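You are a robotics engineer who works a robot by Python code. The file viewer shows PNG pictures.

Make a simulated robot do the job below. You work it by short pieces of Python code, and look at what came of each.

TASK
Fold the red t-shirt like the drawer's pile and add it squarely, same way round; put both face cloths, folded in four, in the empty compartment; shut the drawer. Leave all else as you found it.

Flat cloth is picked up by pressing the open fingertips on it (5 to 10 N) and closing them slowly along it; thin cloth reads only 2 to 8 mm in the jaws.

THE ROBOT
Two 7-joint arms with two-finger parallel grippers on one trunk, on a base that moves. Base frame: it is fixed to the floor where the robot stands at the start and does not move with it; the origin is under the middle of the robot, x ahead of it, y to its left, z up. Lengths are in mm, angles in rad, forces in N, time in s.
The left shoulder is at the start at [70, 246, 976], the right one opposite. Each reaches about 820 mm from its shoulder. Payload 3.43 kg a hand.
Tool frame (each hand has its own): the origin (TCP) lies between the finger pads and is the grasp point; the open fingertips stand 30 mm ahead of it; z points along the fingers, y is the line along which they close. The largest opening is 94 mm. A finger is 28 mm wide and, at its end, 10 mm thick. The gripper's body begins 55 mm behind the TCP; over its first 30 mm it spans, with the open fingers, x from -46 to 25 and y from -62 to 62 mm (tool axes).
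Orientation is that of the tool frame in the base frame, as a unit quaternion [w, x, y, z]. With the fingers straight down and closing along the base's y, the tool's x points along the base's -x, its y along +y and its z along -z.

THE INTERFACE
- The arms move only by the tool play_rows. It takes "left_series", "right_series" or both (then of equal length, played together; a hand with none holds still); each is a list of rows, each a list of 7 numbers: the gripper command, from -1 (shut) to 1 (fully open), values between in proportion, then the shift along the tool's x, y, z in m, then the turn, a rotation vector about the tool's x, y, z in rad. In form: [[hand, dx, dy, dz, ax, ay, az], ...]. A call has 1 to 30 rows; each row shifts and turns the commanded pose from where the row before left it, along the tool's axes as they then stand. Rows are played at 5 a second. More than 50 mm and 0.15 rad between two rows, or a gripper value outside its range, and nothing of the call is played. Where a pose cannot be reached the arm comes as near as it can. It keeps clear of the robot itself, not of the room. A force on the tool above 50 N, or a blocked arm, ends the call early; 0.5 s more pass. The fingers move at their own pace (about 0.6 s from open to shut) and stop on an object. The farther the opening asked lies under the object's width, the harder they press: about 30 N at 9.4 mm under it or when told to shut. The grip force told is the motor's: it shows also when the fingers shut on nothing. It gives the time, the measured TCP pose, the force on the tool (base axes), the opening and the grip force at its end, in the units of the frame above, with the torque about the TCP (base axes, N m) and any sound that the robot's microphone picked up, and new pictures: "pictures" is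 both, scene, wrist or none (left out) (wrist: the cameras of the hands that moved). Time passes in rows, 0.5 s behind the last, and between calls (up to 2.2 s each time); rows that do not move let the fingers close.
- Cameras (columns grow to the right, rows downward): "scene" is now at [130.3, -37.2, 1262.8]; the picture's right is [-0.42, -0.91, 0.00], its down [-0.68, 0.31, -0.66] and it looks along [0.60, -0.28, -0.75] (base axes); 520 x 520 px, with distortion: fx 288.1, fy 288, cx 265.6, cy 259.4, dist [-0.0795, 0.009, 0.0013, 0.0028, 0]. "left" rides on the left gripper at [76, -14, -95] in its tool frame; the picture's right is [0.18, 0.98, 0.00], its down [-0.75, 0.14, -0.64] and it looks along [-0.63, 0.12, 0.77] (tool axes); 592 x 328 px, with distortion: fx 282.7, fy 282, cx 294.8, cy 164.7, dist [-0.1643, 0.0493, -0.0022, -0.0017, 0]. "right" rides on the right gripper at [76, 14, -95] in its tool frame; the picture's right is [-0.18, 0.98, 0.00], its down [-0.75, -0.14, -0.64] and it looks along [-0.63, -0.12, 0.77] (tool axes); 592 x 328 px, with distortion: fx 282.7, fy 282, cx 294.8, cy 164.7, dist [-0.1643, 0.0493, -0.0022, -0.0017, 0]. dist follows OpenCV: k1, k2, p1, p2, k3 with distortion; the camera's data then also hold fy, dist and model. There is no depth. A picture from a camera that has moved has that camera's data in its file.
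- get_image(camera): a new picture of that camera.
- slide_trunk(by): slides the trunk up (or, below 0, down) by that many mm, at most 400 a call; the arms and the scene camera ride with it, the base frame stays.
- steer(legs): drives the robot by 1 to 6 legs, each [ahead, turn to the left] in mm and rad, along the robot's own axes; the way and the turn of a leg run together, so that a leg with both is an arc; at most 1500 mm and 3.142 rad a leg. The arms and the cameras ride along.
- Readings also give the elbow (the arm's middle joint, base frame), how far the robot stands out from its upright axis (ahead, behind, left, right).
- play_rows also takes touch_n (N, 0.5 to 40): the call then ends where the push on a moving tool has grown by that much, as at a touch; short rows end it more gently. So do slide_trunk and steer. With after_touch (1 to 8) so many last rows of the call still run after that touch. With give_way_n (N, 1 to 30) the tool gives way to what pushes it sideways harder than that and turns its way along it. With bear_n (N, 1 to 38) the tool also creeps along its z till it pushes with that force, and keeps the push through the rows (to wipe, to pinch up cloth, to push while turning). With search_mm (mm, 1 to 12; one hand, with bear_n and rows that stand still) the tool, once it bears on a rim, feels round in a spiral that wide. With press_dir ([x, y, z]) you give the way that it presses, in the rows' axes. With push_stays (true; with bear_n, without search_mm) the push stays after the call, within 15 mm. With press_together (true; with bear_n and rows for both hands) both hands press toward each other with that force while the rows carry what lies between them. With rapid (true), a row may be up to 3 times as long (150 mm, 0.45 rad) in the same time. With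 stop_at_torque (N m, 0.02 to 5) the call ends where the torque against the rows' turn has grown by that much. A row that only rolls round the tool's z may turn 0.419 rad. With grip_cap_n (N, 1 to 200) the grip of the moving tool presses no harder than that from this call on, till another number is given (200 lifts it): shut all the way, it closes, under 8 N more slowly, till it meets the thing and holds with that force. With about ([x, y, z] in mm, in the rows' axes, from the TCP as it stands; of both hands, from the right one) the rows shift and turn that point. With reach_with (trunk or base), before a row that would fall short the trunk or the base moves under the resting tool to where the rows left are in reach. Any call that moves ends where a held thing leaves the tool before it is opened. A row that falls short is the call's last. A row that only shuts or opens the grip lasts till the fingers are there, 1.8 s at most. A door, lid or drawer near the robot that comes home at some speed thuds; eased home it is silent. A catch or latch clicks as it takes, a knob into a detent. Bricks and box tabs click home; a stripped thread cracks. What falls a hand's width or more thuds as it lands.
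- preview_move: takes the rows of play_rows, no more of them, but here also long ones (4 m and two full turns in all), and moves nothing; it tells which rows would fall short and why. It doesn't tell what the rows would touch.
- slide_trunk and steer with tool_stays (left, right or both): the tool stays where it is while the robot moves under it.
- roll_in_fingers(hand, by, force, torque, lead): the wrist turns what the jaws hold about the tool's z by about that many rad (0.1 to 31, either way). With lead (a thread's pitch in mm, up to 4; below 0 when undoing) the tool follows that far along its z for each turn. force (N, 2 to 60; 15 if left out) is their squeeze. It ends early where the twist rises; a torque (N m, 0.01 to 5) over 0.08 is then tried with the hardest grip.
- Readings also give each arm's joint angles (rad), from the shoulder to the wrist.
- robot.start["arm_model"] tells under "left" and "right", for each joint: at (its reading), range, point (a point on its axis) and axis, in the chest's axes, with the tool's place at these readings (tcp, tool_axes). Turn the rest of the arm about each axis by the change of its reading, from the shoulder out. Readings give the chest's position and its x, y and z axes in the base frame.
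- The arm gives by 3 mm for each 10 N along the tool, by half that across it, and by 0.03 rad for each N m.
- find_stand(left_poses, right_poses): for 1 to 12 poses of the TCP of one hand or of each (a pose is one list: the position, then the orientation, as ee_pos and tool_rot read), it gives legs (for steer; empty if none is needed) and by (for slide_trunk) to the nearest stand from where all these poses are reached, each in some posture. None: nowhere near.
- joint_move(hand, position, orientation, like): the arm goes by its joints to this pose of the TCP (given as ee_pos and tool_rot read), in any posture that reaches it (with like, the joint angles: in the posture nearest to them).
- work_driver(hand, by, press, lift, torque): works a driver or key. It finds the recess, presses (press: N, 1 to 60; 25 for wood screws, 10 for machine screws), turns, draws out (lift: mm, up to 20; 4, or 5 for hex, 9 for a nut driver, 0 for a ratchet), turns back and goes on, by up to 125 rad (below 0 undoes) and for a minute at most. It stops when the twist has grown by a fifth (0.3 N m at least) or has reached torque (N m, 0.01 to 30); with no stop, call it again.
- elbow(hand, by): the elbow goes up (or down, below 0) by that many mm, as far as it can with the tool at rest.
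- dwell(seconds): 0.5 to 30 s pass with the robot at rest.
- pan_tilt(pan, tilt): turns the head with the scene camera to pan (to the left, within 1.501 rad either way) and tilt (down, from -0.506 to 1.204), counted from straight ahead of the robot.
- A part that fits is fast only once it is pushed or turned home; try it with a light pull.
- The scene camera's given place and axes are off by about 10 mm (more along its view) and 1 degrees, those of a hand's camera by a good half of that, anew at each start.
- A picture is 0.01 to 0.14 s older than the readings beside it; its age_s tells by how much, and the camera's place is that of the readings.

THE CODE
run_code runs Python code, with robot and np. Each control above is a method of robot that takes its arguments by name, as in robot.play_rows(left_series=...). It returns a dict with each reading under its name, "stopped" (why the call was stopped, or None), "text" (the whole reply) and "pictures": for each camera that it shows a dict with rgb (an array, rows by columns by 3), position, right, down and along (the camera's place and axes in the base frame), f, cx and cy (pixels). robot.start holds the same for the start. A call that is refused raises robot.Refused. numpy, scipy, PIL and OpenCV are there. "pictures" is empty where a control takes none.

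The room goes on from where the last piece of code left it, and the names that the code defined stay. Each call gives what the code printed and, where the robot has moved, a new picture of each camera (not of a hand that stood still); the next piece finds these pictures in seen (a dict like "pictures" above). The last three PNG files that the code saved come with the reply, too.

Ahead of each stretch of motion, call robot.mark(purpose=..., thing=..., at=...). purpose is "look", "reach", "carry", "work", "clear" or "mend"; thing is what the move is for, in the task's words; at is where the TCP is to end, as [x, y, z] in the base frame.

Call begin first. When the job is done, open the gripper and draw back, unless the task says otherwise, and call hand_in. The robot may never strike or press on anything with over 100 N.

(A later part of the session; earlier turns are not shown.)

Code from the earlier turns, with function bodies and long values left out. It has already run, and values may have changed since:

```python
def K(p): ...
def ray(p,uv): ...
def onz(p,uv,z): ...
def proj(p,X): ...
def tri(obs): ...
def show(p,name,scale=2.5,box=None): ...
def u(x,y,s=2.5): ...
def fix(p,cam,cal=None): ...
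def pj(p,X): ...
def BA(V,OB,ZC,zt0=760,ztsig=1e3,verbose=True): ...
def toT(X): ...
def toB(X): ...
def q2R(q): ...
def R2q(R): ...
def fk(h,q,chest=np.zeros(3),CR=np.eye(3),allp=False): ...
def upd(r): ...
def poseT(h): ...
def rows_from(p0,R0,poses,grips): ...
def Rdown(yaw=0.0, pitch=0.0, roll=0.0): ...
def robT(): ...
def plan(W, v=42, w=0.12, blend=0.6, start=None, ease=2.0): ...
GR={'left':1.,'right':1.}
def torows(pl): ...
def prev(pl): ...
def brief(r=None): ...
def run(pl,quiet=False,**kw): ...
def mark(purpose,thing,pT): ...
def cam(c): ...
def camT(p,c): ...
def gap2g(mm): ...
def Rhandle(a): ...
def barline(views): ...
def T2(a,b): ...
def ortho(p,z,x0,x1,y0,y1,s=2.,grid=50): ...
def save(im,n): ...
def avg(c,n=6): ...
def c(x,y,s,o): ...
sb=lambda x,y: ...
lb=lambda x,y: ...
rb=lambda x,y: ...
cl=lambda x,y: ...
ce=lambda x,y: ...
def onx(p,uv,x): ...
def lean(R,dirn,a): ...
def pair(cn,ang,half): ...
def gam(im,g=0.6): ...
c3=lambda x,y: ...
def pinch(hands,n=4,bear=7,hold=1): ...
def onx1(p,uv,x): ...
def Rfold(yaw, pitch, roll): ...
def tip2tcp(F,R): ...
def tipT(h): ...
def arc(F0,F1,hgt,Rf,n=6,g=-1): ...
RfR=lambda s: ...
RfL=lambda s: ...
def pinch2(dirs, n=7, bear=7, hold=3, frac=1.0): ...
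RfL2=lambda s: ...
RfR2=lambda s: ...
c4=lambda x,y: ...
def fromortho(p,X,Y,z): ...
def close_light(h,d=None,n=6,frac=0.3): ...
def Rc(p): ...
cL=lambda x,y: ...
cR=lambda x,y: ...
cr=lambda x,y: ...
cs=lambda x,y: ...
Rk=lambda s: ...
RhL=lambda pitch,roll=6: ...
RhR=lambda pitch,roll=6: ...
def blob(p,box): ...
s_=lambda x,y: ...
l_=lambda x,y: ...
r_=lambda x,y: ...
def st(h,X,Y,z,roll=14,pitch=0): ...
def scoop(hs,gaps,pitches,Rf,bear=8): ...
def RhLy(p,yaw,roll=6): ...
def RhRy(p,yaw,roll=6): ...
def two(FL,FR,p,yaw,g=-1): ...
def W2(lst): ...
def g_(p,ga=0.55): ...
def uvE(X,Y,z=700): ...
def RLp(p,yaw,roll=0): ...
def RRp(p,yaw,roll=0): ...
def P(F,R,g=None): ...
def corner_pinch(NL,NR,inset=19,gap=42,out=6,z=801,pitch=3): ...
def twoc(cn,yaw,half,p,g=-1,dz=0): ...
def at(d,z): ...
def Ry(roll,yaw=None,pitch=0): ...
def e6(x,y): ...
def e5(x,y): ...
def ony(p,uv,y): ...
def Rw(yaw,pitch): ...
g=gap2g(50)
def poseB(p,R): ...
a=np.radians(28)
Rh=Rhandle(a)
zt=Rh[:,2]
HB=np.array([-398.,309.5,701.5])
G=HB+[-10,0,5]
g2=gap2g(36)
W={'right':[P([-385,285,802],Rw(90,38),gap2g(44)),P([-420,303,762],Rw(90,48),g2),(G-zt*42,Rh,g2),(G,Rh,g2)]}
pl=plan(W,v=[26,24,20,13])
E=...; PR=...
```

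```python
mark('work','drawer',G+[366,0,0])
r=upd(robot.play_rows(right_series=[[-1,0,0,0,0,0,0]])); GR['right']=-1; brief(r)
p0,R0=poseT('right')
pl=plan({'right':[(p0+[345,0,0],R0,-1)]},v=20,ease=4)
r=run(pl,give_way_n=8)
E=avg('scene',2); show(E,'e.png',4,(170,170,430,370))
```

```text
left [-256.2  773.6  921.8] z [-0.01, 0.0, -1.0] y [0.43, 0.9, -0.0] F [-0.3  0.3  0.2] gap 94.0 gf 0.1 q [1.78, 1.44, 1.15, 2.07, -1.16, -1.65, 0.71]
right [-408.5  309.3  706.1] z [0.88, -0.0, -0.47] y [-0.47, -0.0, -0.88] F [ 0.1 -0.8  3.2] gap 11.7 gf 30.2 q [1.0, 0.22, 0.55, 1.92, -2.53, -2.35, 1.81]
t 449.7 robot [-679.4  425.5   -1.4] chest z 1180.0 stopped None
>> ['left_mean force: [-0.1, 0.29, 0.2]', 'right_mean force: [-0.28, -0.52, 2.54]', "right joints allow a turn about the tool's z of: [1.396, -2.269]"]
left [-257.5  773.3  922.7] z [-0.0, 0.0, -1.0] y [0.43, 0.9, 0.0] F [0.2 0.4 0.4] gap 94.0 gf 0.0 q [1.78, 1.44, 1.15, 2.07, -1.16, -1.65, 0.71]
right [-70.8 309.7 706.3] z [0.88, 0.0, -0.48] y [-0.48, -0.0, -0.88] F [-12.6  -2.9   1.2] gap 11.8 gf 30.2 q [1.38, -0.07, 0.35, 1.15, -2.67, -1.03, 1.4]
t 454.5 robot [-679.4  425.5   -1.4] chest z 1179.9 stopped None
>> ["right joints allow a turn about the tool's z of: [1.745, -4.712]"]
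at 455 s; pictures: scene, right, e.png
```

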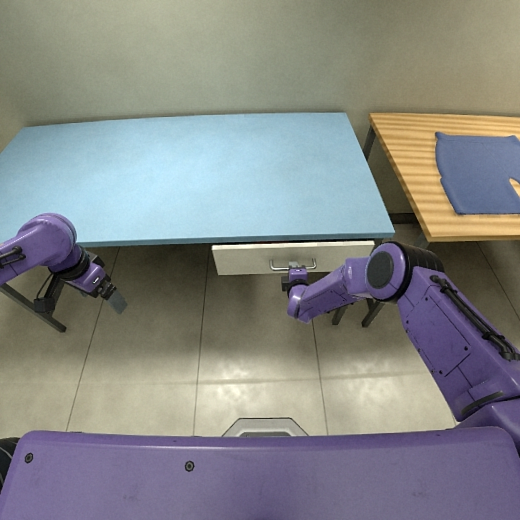

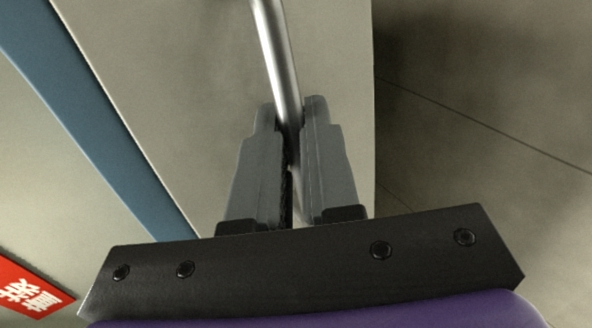

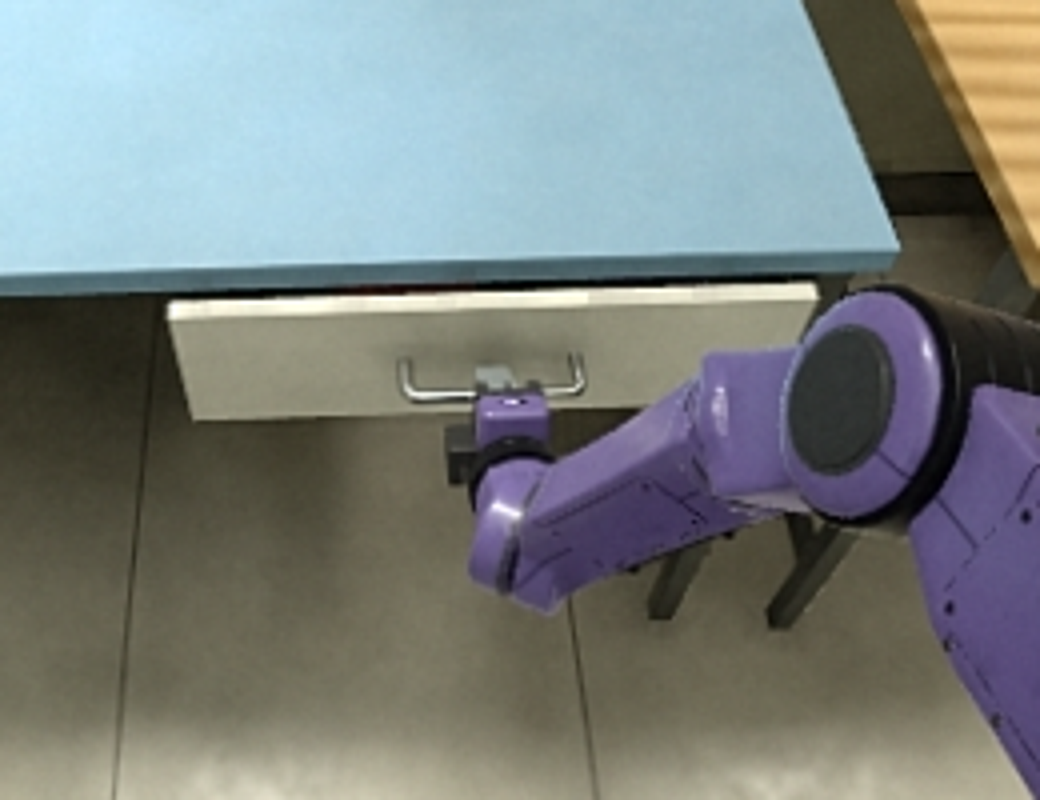

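```python
p0,R0=poseT('right')
st_=(R0.T@np.array([0.004,0,0])).tolist()
r=upd(robot.play_rows(right_series=[[-1]+st_+[0,0,0]]*11,touch_n=10)); brief(r)
E=avg('scene',2); show(E,'e.png',4,(170,170,430,370)); PR=avg('right',1); show(PR,'r.png',2)
```

```text
left [-257.9  773.3  922.8] z [-0.0, 0.0, -1.0] y [0.43, 0.9, 0.0] F [0.2 0.4 0.3] gap 94.0 gf 0.1 q [1.78, 1.44, 1.15, 2.07, -1.16, -1.65, 0.71]
right [-39.5 309.7 706.1] z [0.88, 0.0, -0.48] y [-0.48, -0.0, -0.88] F [-5.7 -3.3  3.8] gap 11.8 gf 29.6 q [1.33, -0.11, 0.32, 0.98, -2.67, -0.9, 1.34]
t 457.2 robot [-679.1  425.5   -1.4] chest z 1179.9 stopped stopped in row 11 (right hand): the force on the tool changed by as much as was asked; the commanded pose now lies on the row's line, as far along as the tool got
>> ["right joints allow a turn about the tool's z of: [1.92, -1.571]", 'heard: thud', "stopped in row 11 (right hand): the force on the tool changed by as much as was asked; the commanded pose now lies on the row's line, as far along as the tool got"]
at 457 s; pictures: scene, right, e.png, r.png
```

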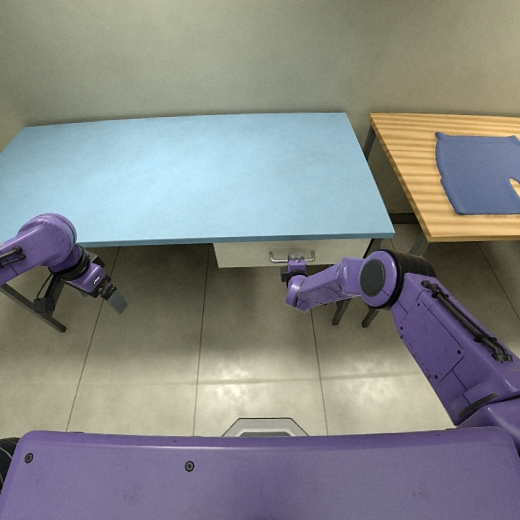

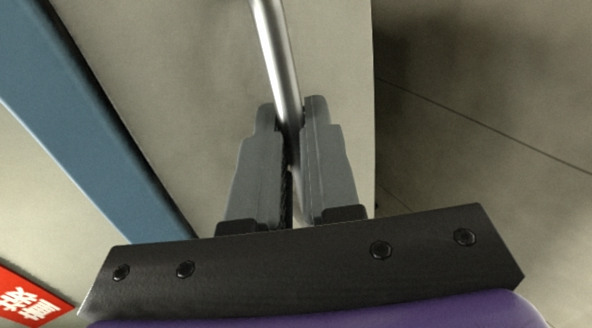

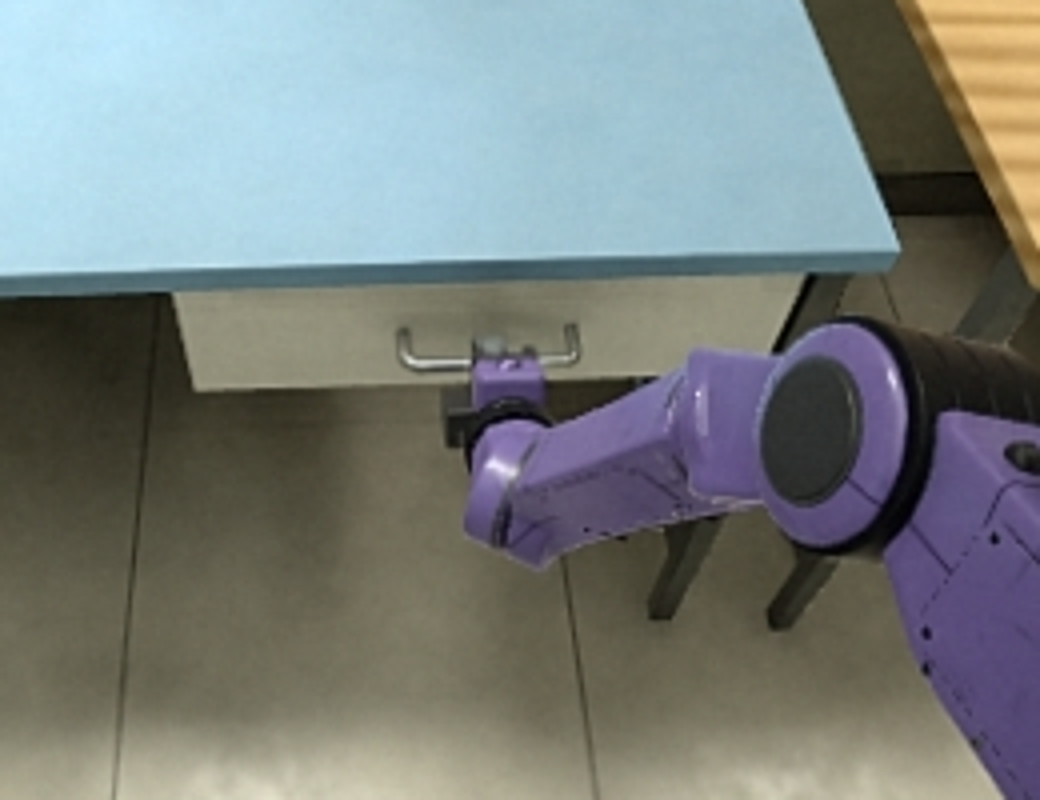

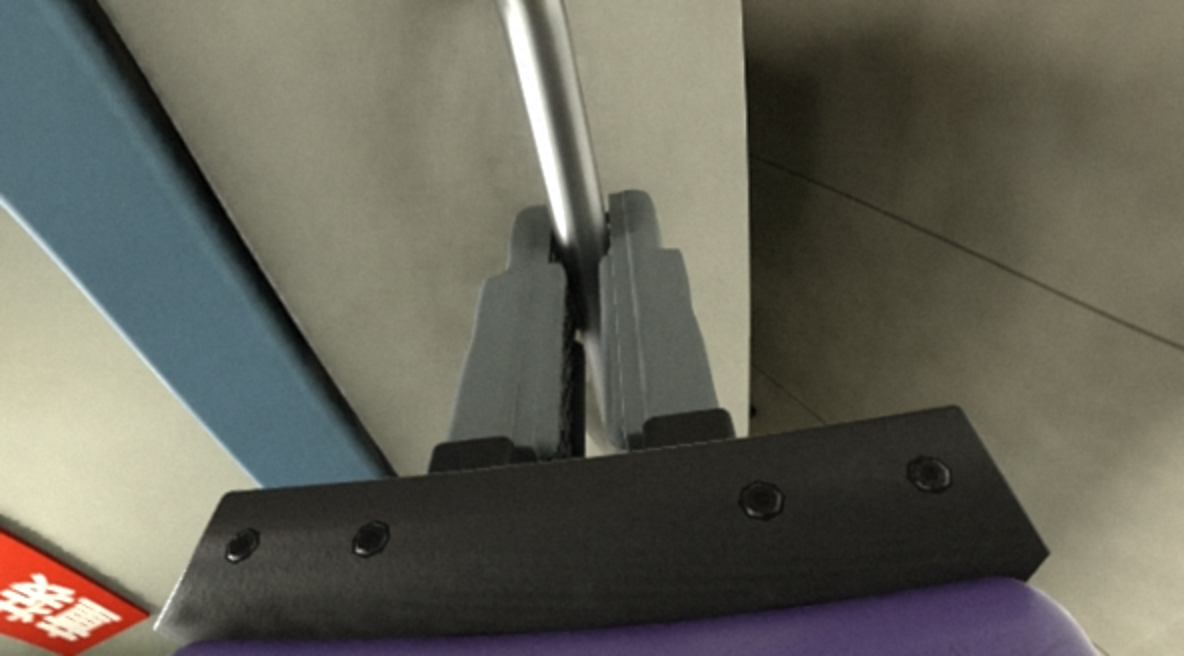

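```python
p0,R0=poseT('right'); zt=R0[:,2]
W={'right':[(p0,R0,gap2g(34)),(p0-zt*50,R0,gap2g(44)),(p0+[-190,-40,95],Rhandle(np.radians(38)),1)]}
pl=plan(W,v=[1,14,32],ease=1.5)
pl['right']=[(p0,R0,gap2g(34))]*2+plan({'right':W['right'][1:]},v=[14,32],ease=1.5,start={'right':(p0,R0,gap2g(34))})['right']
if prev(pl):
    mark('clear','drawer',W['right'][-1][0]); run(pl)
    E=avg('scene',3); show(E,'e.png',2); PR=avg('right',1); show(PR,'r.png',2)
```

```text
13 rows: every row is in reach
left [-256.2  773.3  921.8] z [-0.01, 0.0, -1.0] y [0.43, 0.9, -0.0] F [ 0.1 -0.1  0.5] gap 94.0 gf 0.1 q [1.77, 1.44, 1.15, 2.07, -1.17, -1.64, 0.71]
right [-228.5  269.5  800.1] z [0.79, -0.0, -0.61] y [-0.61, 0.0, -0.79] F [ 0.4 -0.6  0.8] gap 93.7 gf 0.0 q [1.79, 0.15, 0.38, 2.08, -2.54, -1.43, 1.54]
t 461.3 robot [-679.4  425.5   -1.4] chest z 1182.9 stopped None
>> ["right joints allow a turn about the tool's z of: [2.269, -1.222]"]
at 461 s; pictures: scene, right, e.png, r.png
```

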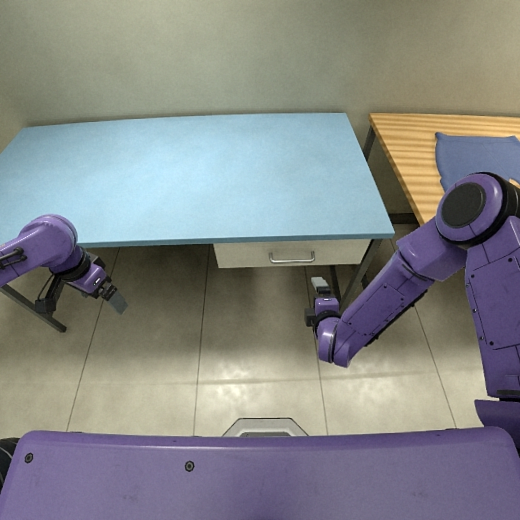

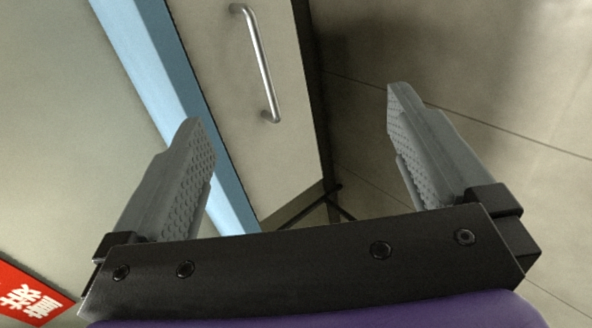

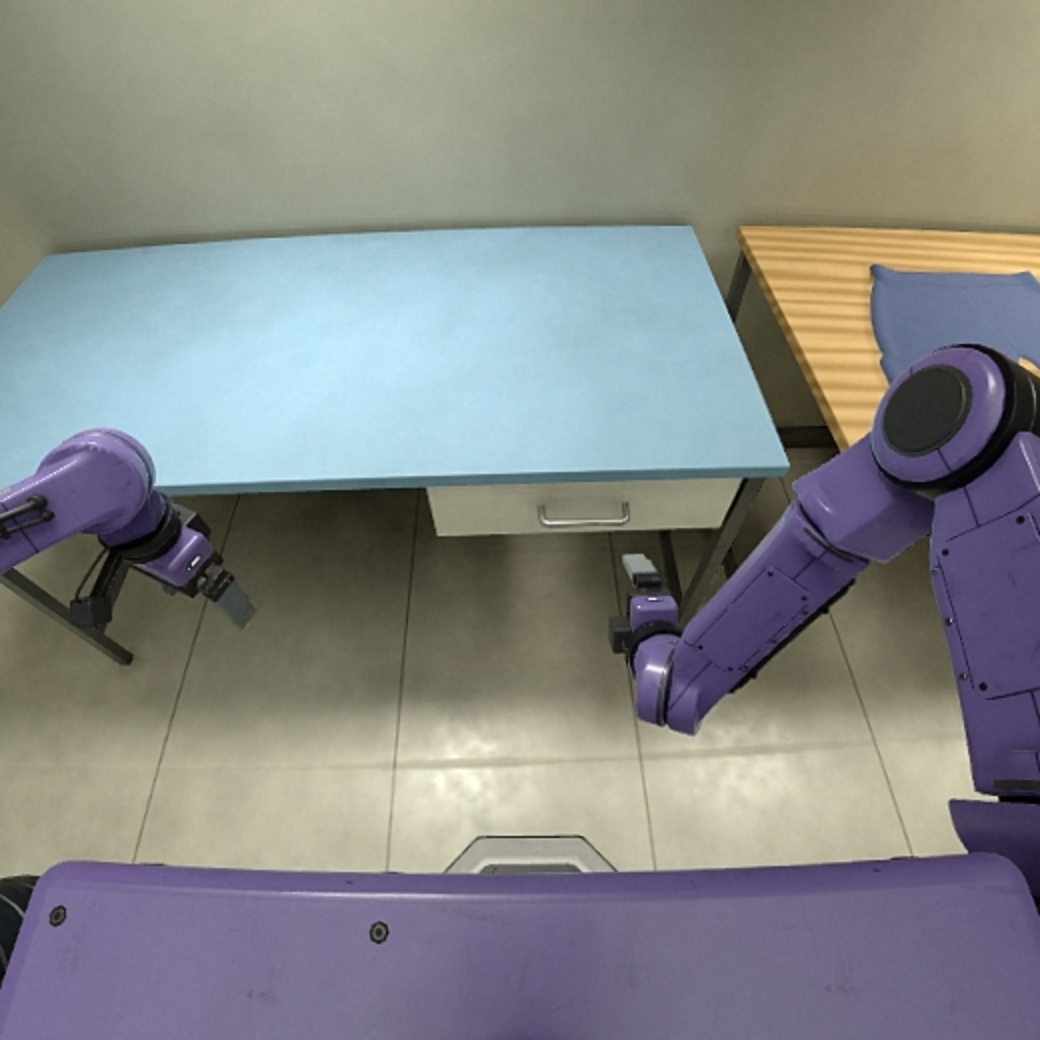

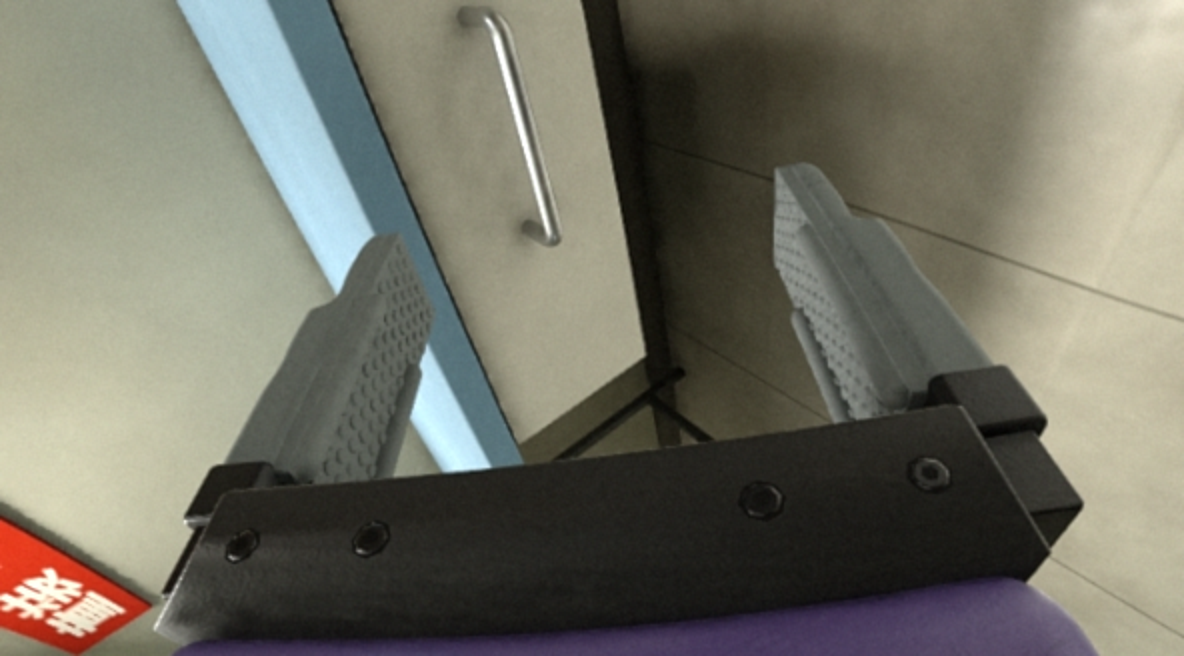

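Request:
hand_in()

```text
Handed in.
```

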